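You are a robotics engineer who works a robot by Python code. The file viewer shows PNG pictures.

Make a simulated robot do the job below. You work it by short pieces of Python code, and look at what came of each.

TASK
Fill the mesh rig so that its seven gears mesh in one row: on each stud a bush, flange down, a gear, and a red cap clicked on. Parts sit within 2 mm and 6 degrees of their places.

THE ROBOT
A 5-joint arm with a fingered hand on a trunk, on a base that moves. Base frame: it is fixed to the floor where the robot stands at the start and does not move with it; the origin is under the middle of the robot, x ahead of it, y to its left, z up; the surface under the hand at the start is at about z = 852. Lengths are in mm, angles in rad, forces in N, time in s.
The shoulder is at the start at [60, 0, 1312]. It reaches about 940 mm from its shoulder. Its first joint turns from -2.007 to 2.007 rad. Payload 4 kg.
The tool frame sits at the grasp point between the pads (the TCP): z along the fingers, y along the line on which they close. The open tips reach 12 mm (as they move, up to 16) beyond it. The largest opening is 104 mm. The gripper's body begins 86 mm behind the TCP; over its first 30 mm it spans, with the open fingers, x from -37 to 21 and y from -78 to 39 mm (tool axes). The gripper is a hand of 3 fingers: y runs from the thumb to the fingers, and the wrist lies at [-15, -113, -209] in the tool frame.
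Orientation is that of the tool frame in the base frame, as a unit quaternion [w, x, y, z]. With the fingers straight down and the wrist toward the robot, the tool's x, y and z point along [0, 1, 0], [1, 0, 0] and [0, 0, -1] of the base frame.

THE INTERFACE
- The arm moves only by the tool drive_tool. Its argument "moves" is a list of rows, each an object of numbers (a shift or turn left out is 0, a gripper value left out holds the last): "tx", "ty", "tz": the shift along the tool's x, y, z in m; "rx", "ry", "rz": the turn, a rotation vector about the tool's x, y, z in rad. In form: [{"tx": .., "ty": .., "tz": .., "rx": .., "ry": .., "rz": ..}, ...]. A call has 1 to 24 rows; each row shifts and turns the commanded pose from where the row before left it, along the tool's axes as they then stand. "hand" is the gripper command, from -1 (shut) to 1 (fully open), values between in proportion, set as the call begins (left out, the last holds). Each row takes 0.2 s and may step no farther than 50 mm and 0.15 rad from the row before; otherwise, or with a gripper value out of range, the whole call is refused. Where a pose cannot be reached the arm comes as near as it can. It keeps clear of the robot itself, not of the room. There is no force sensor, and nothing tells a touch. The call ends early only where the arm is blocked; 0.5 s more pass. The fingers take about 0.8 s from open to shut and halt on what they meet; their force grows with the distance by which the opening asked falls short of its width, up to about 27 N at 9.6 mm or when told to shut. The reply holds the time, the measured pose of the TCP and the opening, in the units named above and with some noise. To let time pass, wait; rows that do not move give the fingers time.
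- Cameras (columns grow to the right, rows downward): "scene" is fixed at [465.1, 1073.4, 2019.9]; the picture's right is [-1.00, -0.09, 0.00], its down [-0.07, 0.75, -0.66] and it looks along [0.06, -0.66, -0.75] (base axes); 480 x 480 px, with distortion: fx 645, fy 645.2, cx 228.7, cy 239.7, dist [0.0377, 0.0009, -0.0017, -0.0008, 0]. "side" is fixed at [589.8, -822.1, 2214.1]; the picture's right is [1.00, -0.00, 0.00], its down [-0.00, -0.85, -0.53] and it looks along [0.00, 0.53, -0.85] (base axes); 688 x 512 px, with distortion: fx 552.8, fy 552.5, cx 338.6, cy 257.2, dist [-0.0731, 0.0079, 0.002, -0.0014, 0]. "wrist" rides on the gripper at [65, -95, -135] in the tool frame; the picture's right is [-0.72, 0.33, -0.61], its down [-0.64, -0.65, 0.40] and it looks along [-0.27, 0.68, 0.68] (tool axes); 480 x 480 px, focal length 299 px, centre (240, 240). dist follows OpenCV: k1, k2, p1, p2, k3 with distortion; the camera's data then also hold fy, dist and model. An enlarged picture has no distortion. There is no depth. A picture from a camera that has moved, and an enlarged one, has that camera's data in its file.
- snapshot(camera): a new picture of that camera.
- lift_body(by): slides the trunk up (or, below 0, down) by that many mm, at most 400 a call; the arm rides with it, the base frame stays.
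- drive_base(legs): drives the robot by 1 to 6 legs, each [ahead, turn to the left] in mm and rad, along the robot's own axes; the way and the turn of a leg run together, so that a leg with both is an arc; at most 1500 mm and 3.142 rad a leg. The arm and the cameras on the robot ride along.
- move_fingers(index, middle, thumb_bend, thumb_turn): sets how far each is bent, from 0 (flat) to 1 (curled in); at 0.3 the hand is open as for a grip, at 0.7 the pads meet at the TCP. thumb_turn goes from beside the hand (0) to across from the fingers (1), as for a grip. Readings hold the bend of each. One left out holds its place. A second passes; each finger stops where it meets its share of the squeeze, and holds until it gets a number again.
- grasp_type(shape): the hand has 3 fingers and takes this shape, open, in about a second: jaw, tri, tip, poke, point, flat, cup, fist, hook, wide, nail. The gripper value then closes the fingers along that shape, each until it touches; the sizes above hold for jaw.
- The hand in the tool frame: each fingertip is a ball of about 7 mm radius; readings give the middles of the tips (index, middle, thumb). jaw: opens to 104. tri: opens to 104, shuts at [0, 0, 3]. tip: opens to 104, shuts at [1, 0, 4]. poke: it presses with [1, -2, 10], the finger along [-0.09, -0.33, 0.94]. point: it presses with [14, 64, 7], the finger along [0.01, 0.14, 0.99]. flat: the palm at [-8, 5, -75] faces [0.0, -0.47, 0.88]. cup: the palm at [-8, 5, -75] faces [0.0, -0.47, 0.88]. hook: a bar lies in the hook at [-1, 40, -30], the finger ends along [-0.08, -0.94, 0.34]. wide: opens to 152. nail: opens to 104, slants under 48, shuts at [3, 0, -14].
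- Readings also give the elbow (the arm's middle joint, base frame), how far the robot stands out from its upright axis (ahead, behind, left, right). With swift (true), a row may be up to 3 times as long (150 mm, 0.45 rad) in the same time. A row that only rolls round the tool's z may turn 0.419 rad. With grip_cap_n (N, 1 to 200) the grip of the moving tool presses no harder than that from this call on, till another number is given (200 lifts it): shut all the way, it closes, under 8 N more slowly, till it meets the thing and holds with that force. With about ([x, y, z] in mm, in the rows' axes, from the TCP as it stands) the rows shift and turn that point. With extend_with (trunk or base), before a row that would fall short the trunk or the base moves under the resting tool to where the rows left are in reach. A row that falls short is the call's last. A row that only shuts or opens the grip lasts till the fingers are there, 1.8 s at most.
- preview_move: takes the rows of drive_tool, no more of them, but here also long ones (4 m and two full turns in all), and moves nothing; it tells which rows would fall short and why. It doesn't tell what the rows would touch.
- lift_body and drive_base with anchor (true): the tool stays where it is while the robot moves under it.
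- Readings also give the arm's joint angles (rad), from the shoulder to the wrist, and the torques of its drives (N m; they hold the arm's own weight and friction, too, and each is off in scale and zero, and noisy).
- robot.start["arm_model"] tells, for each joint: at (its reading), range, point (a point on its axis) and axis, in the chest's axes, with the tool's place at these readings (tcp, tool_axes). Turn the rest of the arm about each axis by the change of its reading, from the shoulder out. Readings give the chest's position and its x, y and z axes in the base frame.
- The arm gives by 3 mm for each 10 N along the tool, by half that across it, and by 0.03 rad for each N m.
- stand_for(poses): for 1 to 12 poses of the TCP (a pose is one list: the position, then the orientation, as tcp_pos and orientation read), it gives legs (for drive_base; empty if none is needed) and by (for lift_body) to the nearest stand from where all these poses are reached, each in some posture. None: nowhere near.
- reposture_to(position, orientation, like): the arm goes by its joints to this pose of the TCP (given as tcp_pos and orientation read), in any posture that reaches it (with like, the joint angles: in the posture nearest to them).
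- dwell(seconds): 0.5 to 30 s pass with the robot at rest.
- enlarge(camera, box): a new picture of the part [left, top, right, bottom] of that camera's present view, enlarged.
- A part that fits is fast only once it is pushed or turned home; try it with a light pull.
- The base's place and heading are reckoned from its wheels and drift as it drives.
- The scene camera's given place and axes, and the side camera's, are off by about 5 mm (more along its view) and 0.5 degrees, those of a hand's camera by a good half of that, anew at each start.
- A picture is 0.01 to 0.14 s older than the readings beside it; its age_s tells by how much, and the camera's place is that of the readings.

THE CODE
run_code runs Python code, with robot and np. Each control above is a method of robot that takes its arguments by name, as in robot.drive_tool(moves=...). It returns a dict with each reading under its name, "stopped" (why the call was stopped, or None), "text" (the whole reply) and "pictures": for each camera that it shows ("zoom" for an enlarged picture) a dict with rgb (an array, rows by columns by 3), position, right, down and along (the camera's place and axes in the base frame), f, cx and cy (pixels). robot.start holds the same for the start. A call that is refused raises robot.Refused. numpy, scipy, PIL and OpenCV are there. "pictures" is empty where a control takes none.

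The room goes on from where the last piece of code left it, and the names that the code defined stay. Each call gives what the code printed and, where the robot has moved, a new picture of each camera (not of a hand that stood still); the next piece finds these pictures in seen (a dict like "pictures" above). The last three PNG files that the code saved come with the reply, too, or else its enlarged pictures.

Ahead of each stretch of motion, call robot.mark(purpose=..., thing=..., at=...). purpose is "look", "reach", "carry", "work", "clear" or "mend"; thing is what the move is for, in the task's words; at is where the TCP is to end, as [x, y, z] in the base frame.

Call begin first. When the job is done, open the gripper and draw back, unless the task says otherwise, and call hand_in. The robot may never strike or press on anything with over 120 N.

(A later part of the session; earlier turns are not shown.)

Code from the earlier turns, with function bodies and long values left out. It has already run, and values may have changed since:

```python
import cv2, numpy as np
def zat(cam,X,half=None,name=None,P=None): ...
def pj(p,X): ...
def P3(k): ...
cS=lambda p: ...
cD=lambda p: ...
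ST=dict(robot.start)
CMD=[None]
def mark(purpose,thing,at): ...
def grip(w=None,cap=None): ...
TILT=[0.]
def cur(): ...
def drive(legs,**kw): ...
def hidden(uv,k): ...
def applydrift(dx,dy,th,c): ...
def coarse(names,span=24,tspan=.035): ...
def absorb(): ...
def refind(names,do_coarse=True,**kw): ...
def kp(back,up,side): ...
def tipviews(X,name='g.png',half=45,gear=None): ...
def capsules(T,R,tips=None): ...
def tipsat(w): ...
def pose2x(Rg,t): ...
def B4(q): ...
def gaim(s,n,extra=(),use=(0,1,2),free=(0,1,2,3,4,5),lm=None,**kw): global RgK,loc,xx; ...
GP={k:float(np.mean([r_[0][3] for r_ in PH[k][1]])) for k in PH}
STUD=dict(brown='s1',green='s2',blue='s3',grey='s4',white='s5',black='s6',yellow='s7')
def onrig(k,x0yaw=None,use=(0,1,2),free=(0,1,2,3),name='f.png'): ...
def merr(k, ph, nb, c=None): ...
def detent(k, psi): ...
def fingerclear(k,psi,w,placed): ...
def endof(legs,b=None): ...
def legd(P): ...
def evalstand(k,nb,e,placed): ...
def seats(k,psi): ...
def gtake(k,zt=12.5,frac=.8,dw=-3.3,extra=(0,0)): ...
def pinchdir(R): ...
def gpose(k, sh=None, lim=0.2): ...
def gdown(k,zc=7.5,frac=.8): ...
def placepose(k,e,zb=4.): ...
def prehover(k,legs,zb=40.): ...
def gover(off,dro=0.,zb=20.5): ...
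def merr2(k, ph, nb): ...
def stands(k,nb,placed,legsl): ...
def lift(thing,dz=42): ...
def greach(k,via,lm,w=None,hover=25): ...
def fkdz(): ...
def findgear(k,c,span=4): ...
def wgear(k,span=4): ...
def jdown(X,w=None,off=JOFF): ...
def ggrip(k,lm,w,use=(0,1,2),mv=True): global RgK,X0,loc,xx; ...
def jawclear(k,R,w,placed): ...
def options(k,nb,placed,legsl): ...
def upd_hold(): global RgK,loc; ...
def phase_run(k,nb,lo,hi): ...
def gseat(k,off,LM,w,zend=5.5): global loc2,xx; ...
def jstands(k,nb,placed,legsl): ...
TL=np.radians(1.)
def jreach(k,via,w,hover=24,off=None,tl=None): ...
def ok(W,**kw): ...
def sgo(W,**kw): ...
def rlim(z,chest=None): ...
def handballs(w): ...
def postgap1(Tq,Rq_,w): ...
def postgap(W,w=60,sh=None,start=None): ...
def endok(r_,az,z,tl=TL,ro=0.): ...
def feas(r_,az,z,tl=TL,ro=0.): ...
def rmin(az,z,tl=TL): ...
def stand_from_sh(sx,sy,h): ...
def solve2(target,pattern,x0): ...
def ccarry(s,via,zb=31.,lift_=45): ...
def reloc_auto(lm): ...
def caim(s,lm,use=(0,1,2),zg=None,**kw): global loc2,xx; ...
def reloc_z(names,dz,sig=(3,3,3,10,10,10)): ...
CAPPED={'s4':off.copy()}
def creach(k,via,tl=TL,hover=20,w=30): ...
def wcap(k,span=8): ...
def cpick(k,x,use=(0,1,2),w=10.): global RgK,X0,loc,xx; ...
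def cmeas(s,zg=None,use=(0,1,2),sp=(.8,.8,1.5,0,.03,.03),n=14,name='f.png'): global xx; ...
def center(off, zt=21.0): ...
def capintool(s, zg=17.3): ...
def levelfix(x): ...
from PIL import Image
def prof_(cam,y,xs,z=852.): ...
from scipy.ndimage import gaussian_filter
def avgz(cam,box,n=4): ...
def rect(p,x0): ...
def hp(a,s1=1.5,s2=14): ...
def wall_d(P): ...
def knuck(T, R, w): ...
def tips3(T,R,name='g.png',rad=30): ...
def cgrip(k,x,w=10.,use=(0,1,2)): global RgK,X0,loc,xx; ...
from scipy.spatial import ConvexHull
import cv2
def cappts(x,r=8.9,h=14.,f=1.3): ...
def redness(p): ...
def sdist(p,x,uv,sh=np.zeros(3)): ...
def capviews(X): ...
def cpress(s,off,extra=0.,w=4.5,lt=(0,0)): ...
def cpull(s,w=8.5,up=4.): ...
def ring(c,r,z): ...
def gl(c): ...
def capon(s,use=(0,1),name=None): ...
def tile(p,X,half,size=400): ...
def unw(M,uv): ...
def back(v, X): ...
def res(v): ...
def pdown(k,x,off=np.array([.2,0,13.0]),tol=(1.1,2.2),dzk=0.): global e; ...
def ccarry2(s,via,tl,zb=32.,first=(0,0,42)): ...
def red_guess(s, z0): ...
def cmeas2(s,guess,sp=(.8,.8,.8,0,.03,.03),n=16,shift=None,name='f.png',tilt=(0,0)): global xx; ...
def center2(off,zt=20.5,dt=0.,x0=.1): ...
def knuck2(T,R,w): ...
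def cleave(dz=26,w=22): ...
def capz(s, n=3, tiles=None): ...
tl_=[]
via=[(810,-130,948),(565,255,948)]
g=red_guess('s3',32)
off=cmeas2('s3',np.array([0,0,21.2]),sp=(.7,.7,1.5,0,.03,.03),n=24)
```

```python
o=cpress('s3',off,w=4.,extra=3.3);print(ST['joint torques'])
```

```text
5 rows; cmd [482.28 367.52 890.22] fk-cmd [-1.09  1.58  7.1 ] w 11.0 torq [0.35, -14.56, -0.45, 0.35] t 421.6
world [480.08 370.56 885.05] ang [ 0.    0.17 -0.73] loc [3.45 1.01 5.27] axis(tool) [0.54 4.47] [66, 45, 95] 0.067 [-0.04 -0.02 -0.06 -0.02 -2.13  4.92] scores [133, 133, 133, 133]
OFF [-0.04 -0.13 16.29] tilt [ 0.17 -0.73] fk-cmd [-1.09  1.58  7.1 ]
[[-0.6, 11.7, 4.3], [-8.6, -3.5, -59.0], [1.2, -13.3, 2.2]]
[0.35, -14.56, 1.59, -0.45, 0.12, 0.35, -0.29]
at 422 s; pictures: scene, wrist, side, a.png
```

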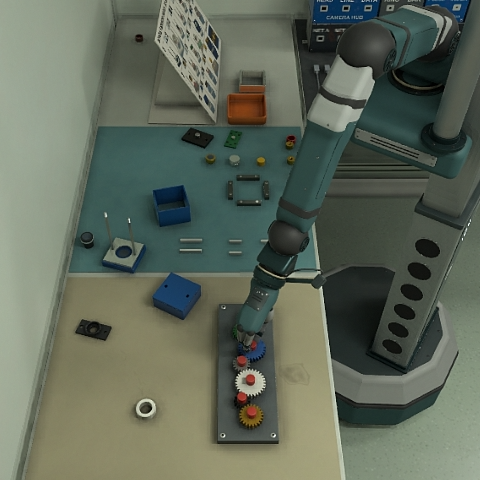

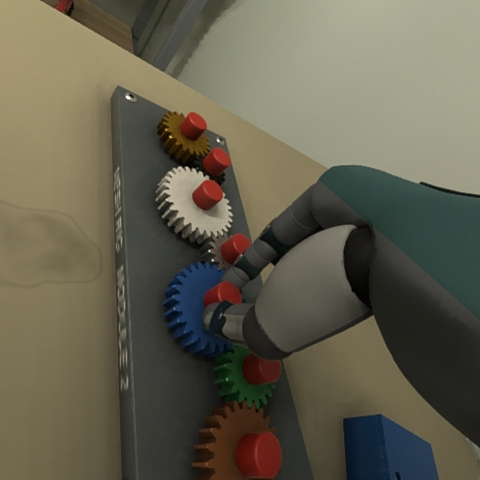

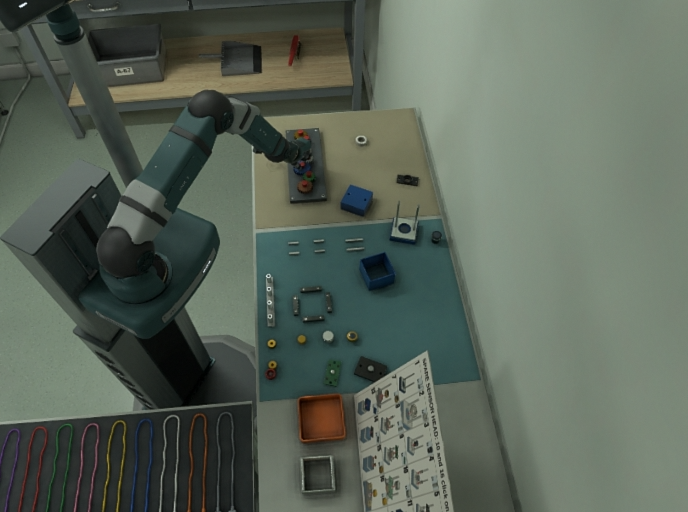

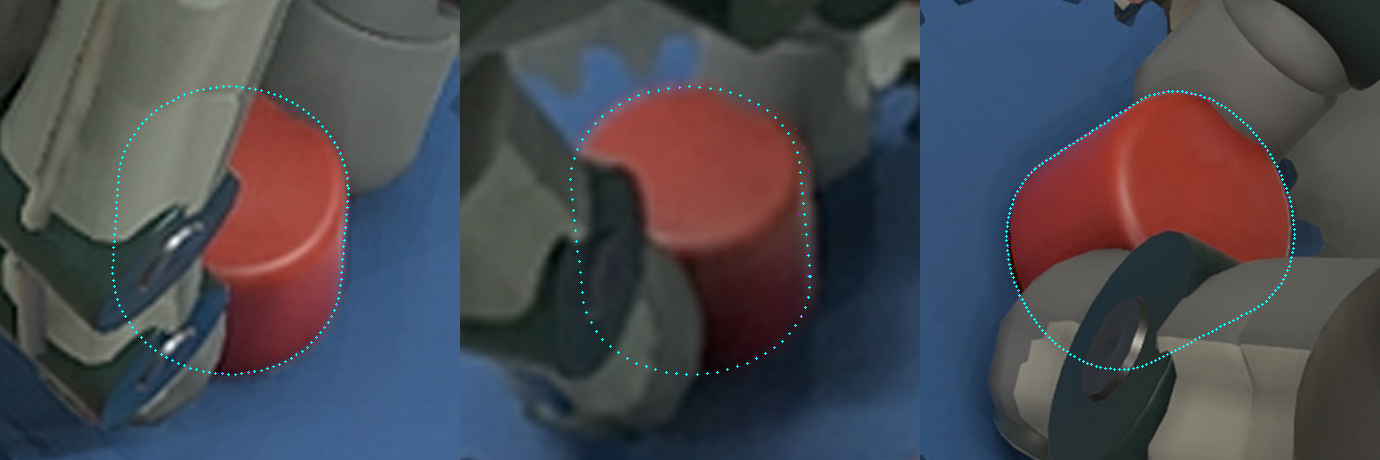

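```python
o=cpull('s3',w=9.,up=6.);print(ST['joint torques'])
```

```text
4 rows; cmd [482.28 367.52 902.52] fk-cmd [ 0.98  0.73 -1.56] w 10.5 torq [0.1, -22.99, -5.21, -1.11] t 422.9
hand rose 3.637301168853128 [[0.2, 12.6, 4.9], [-8.6, -3.5, -59.0], [0.4, -13.7, 3.5]]
world [480.06 370.67 885.29] ang [ 0.    0.41 -0.47] loc [ 3.53  0.03 17.29] axis(tool) [0.19 4.4 ] [72, 34, 105] 0.049 [-0.04  0.03 -0.03  0.01  2.75  1.36] scores [152, 152, 152, 152]
OFF [-0.06 -0.02 16.53] tilt [ 0.41 -0.47] fk-cmd [ 0.98  0.73 -1.56]
[0.1, -22.99, 1.27, -5.21, 0.09, -1.11, -0.19]
at 423 s; pictures: scene, wrist, side, f.png
```

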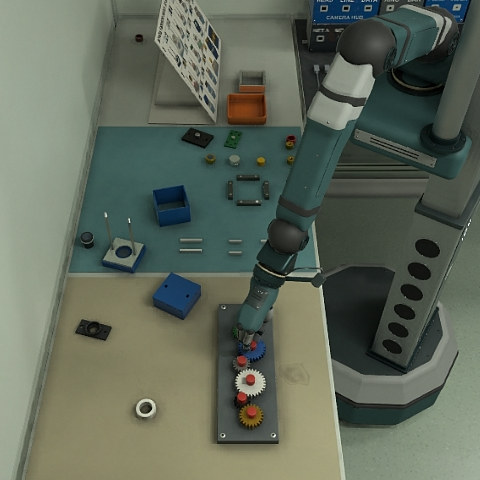

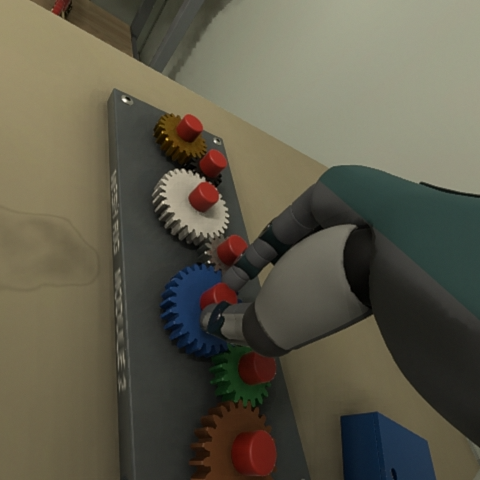

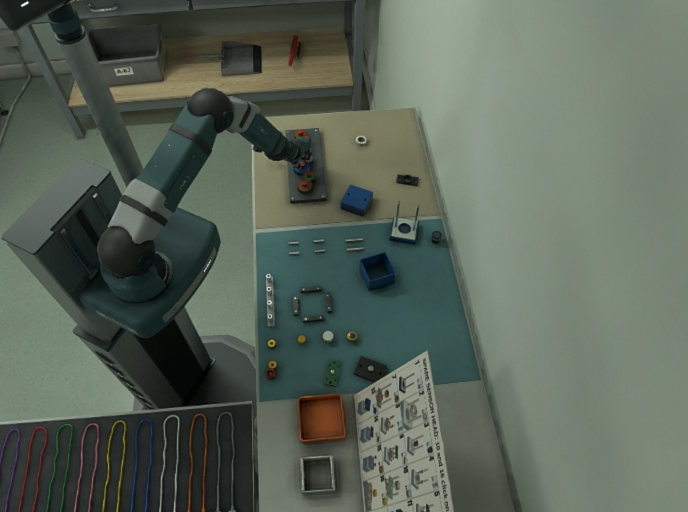

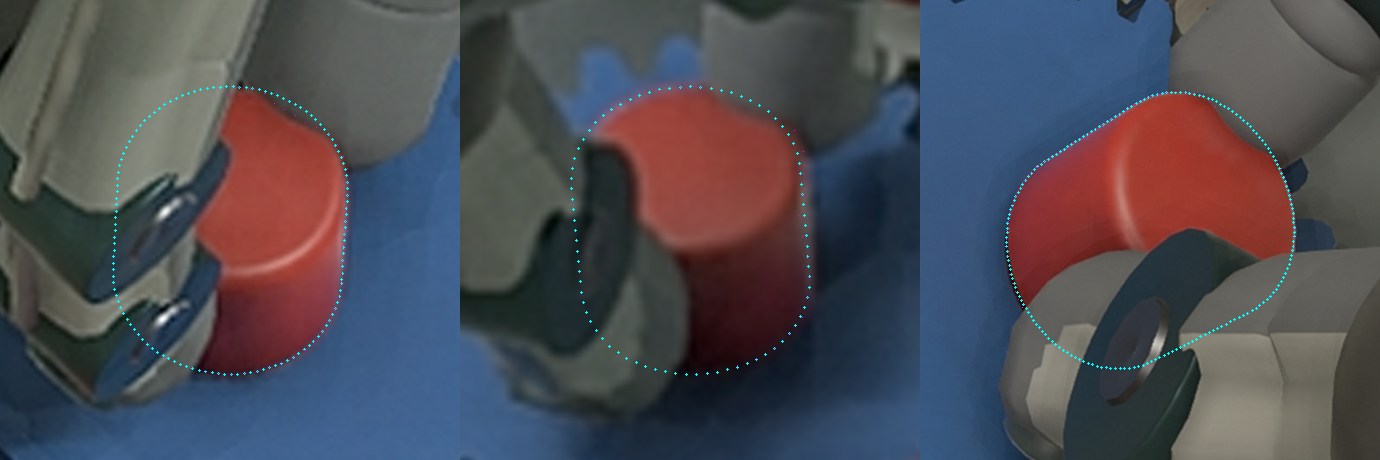

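```python
CAPPED['s3']=o
E=np.array([480,120,1010.])
mark('clear','red cap',E);grip(22)
sgo([CMD[0][0]+[0,0,28]],v0=8,v1=14,settle=0.)
sgo([np.r_[480,320,985,np.radians(3),0],np.r_[E,TL,0]],hand=104,v0=14,rad=55)
tl_=[]
for s_n in ('s1','s2','s3','s4','s5','s6','s7'):capz(s_n,tiles=tl_)
Image.fromarray(np.vstack([np.hstack(tl_[0::2]),np.hstack(tl_[1::2])])).resize((1680,480)).save('a.png')
Xr=P3('s4')
Image.fromarray(np.hstack([tile(cS(zat('scene',Xr,70)),Xr,150,800)[0],tile(cD(zat('side',Xr,56)),Xr,135,800)[0]])).save('b.png')
```

```text
grip w 21.3 [0.6, 0.95, 0.62, 1.0] [[-0.6, 19.5, 3.6], [-8.7, -3.9, -50.3], [-0.4, -18.7, 2.8]] t 424.2 None
2 rows: every row is in reach
2 rows; cmd [482.28 367.52 930.52] read-cmd [-0.17 -0.77  0.88] fk-cmd [-0.88  0.17 -0.45] w 20.8 t 425.1
9 rows: every row is in reach
9 rows; cmd [ 480.  120. 1010.] read-cmd [-0.55  0.66 -1.2 ] fk-cmd [-0.37  2.1  -0.61] w 99.3 t 427.4
s1 by far rim: dy 0.28 z 17.16   by highlight: dy 0.35 z 17.08 [np.float64(-0.26), np.float64(-0.78), np.float64(-0.16), np.float64(-0.78)]
s2 by far rim: dy 0.00 z 16.90   by highlight: dy 0.20 z 16.99 [np.float64(-0.33), np.float64(-0.4), np.float64(-0.21), np.float64(-0.61)]
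s3 by far rim: dy -0.04 z 16.71   by highlight: dy 0.17 z 16.90 [np.float64(-0.25), np.float64(-0.25), np.float64(-0.18), np.float64(-0.53)]
s4 by far rim: dy -0.10 z 16.74   by highlight: dy 0.13 z 16.99 [np.float64(-0.32), np.float64(-0.23), np.float64(-0.25), np.float64(-0.57)]
s5 by far rim: dy -0.06 z 16.62   by highlight: dy -0.02 z 16.75 [np.float64(-0.21), np.float64(-0.18), np.float64(-0.24), np.float64(-0.3)]
s6 by far rim: dy 0.29 z 16.94   by highlight: dy -0.02 z 16.79 [np.float64(-0.04), np.float64(-0.67), np.float64(-0.25), np.float64(-0.34)]
s7 by far rim: dy -0.05 z 16.49   by highlight: dy -0.10 z 16.70 [np.float64(-0.13), np.float64(-0.11), np.float64(-0.28), np.float64(-0.22)]
at 427 s; pictures: scene, wrist, side, a.png, b.png
```

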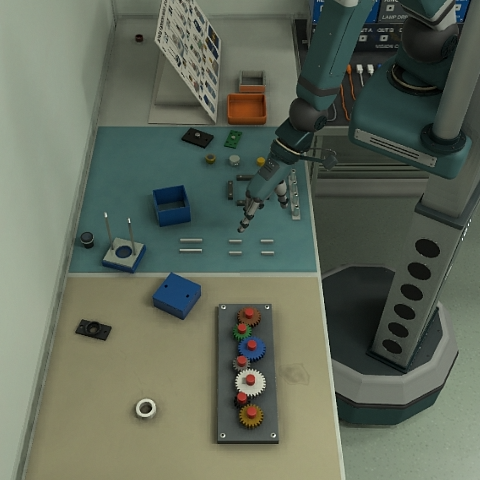

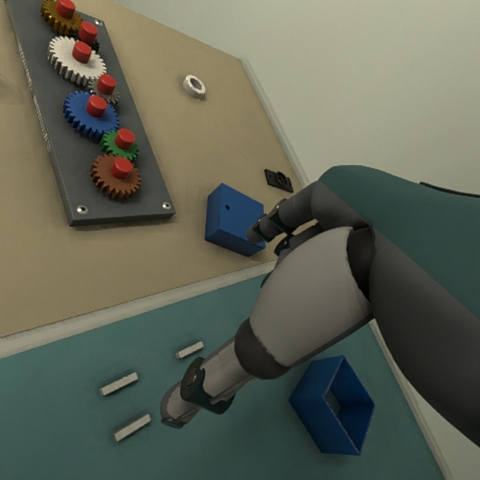

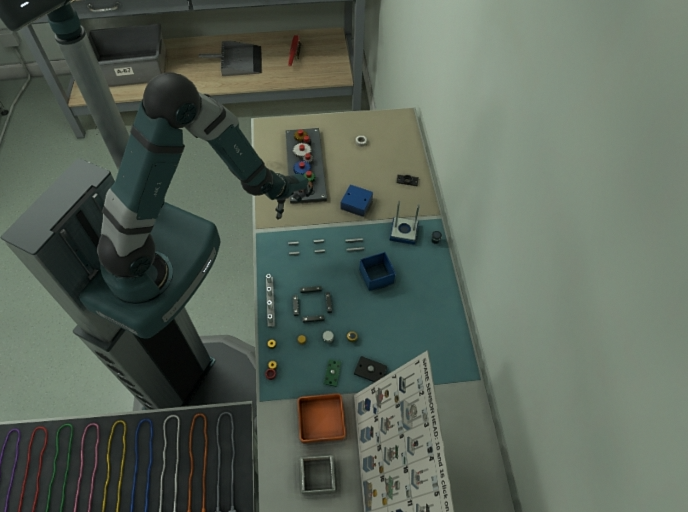

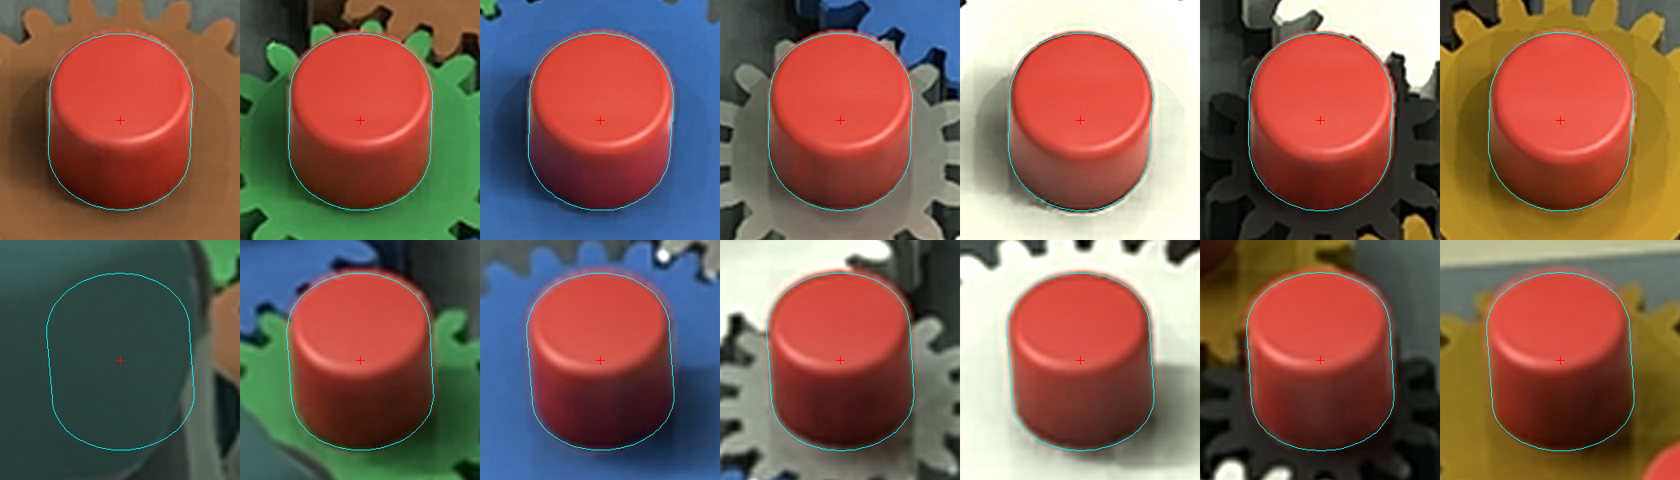

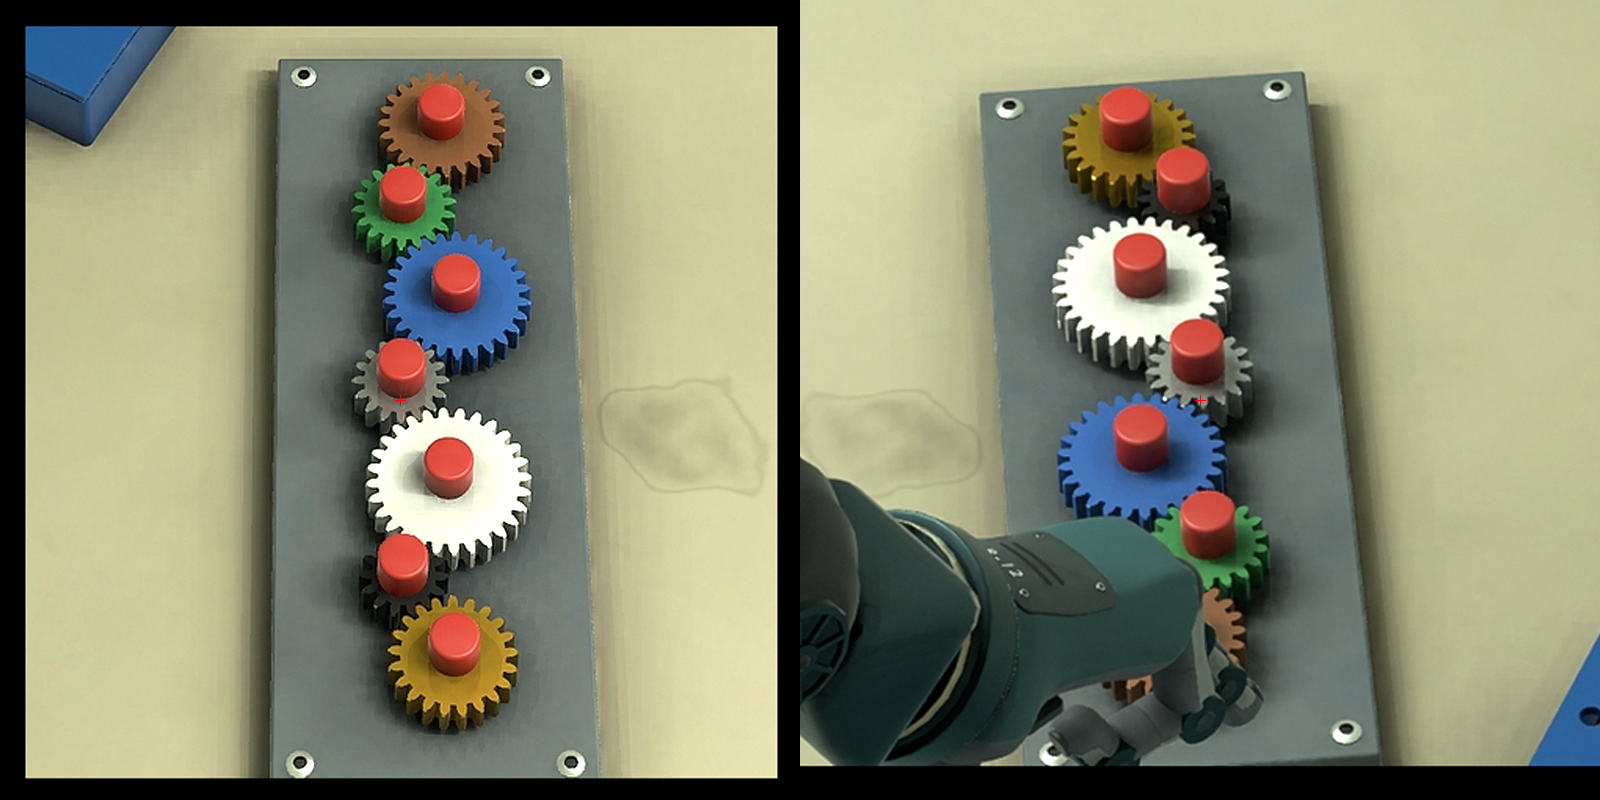

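```python
rows=[]
for cam,box in (('scene',(20,0,360,480)),('side',(240,90,540,512))):
    a=robot.start['pictures'][cam]['rgb'];b_=robot.snapshot(camera=cam)['pictures'][cam]['rgb']
    l,t,r,bo=box;rows+=[cv2.resize(q[t:bo,l:r],(510,720),interpolation=cv2.INTER_CUBIC) for q in (a,b_)]
Image.fromarray(np.hstack(rows)).save('a.png')
for k in STUD:
    try:
        if k in GP:
            use=(0,) if STUD[k] in('s1',) else (0,1)
            x=onrig(k,use=use,free=(2,3) if len(use)==1 else (0,1,2,3),name='f.png')
    except Exception as ex:print(k,ex)
```

```text
world [491.38 293.7  873.34] ang [5.68 0.   0.  ] loc [119.93 123.77 138.84] axis(tool) [0. 1.] [233] 0.147 [0.12 0.01] scores [88, 88, 88, 88]
brown on s1 [0.   0.   4.58] [5.68 0.   0.  ]
world [502.77 332.96 872.7 ] ang [50.09  0.    0.  ] loc [141.05 158.75 140.09] axis(tool) [0. 1.] [169, 71] 0.242 [0.09 0.   0.09 0.  ] scores [68, 68, 68, 68]
green on s2 [-0.35 -0.15  3.94] [50.09  0.    0.  ]
world [479.56 370.27 872.27] ang [-15.98   0.     0.  ] loc [184.21 166.99 140.67] axis(tool) [0. 1.] [257, 271] 0.203 [-0.06  0.01 -0.06  0.01] scores [172, 172, 172, 172]
blue on s3 [-0.56 -0.41  3.51] [-15.98   0.     0.  ]
world [497.77 409.06 871.95] ang [74.44  0.    0.  ] loc [200.36 206.67 141.68] axis(tool) [0. 1.] [157, 152] 0.381 [0.03 0.   0.03 0.01] scores [70, 69, 60, 60]
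grey on s4 [0.11 0.07 3.19] [74.44  0.    0.  ]
world [477.07 448.71 872.23] ang [59.72  0.    0.  ] loc [243.53 218.35 141.6 ] axis(tool) [0. 1.] [278, 274] 0.202 [0.05 0.01 0.05 0.01] scores [178, 178, 178, 178]
white on s5 [-0.27  0.6   3.47] [59.72  0.    0.  ]
world [490.34 488.15 872.3 ] ang [55.13  0.    0.  ] loc [263.52 254.85 142.17] axis(tool) [0. 1.] [105, 122] 0.219 [ 0.04 -0.    0.04 -0.  ] scores [69, 69, 69, 69]
black on s6 [-0.46  0.07  3.54] [55.13  0.    0.  ]
world [470.32 516.75 871.92] ang [17.57  0.    0.  ] loc [298.11 259.53 142.64] axis(tool) [0. 1.] [220, 201] 0.215 [0.02 0.   0.02 0.01] scores [130, 130, 130, 130]
yellow on s7 [-0.12  0.06  3.15] [17.57  0.    0.  ]
at 427 s; pictures: f.png
```

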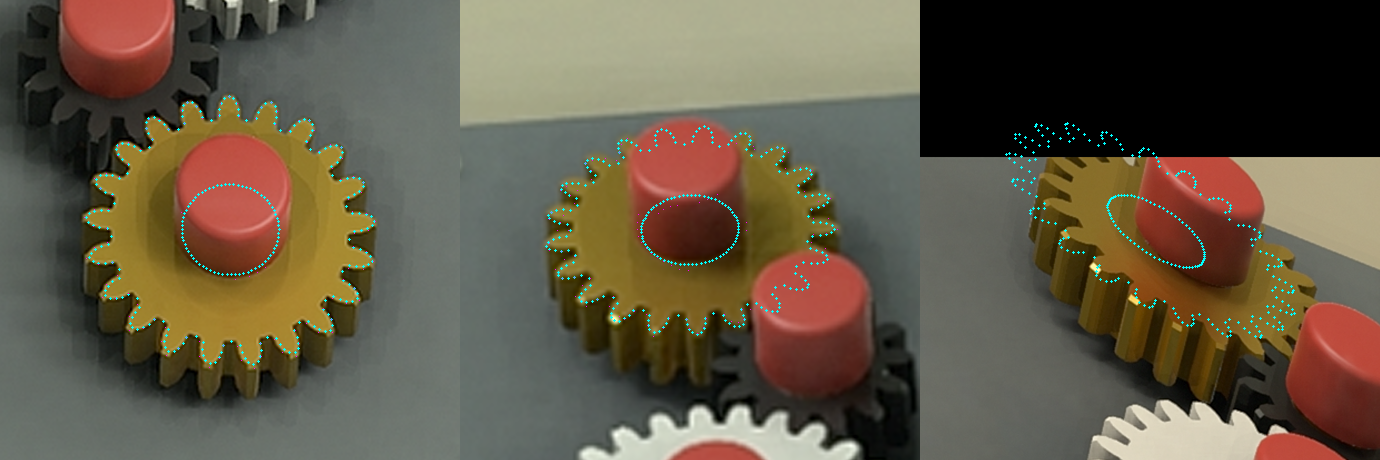

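View a.png

```text
The path a.png is not an absolute path, it should start with `/`. Maybe you meant /a.png?
```

```python
Image.fromarray(np.hstack(rows)).save('cmp.png')
```

```text
at 427 s; pictures: none, as the robot has not moved
```

```python
Image.fromarray(np.hstack(rows[:2])).save('a.png');Image.fromarray(np.hstack(rows[2:])).save('b.png')
```

```text
at 427 s; pictures: a.png, b.png
```

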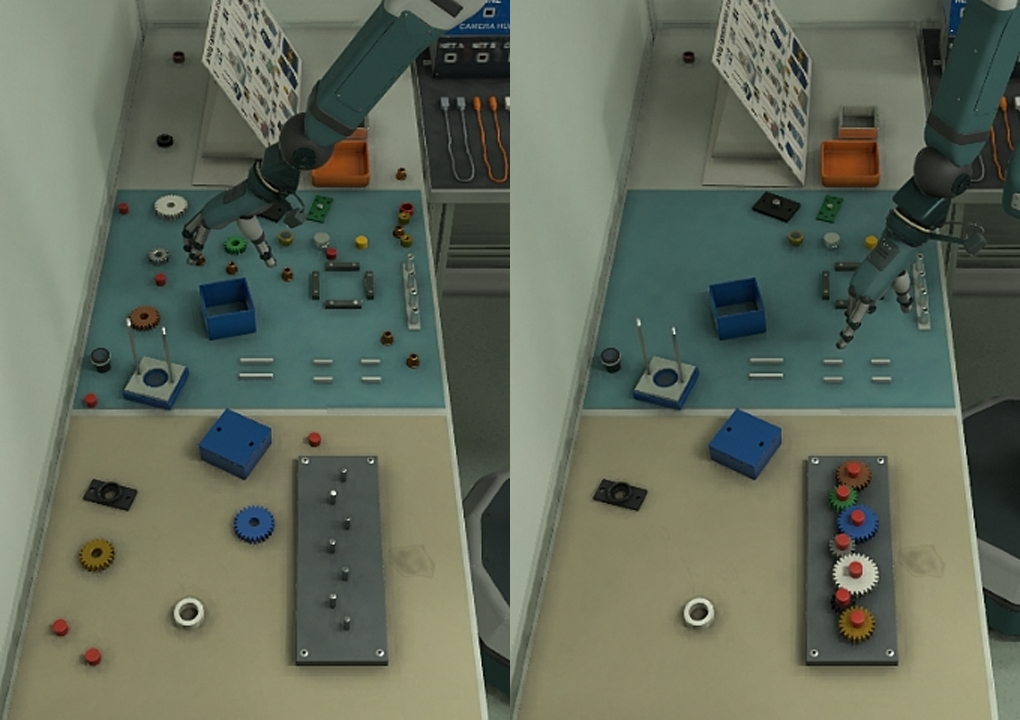

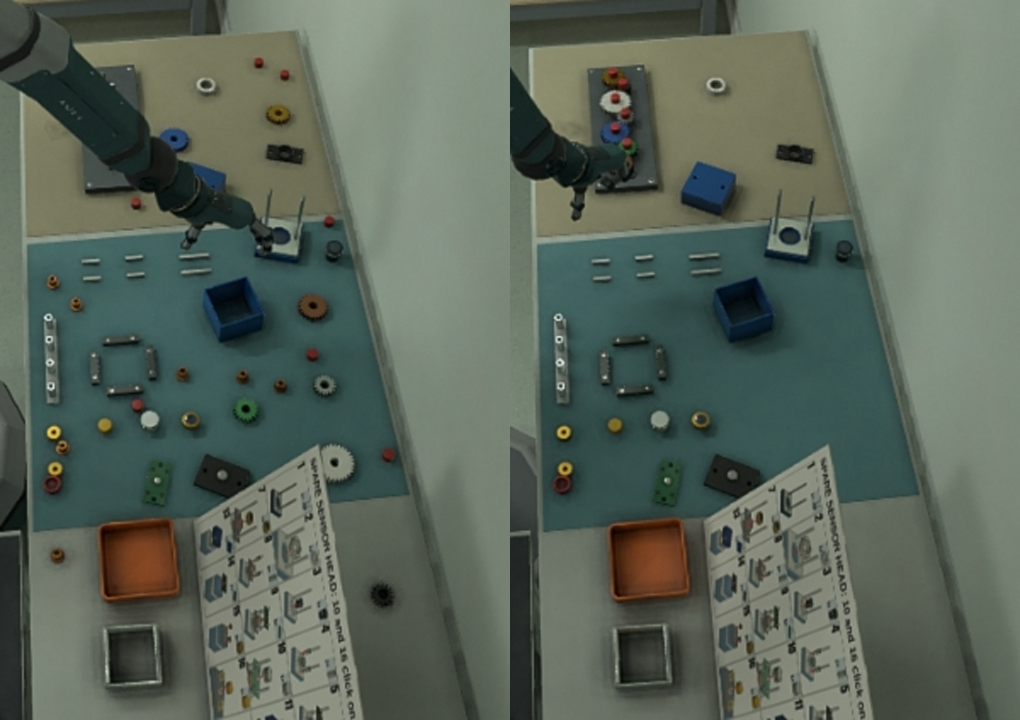

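Request:
hand_in()

```text
Handed in.
```

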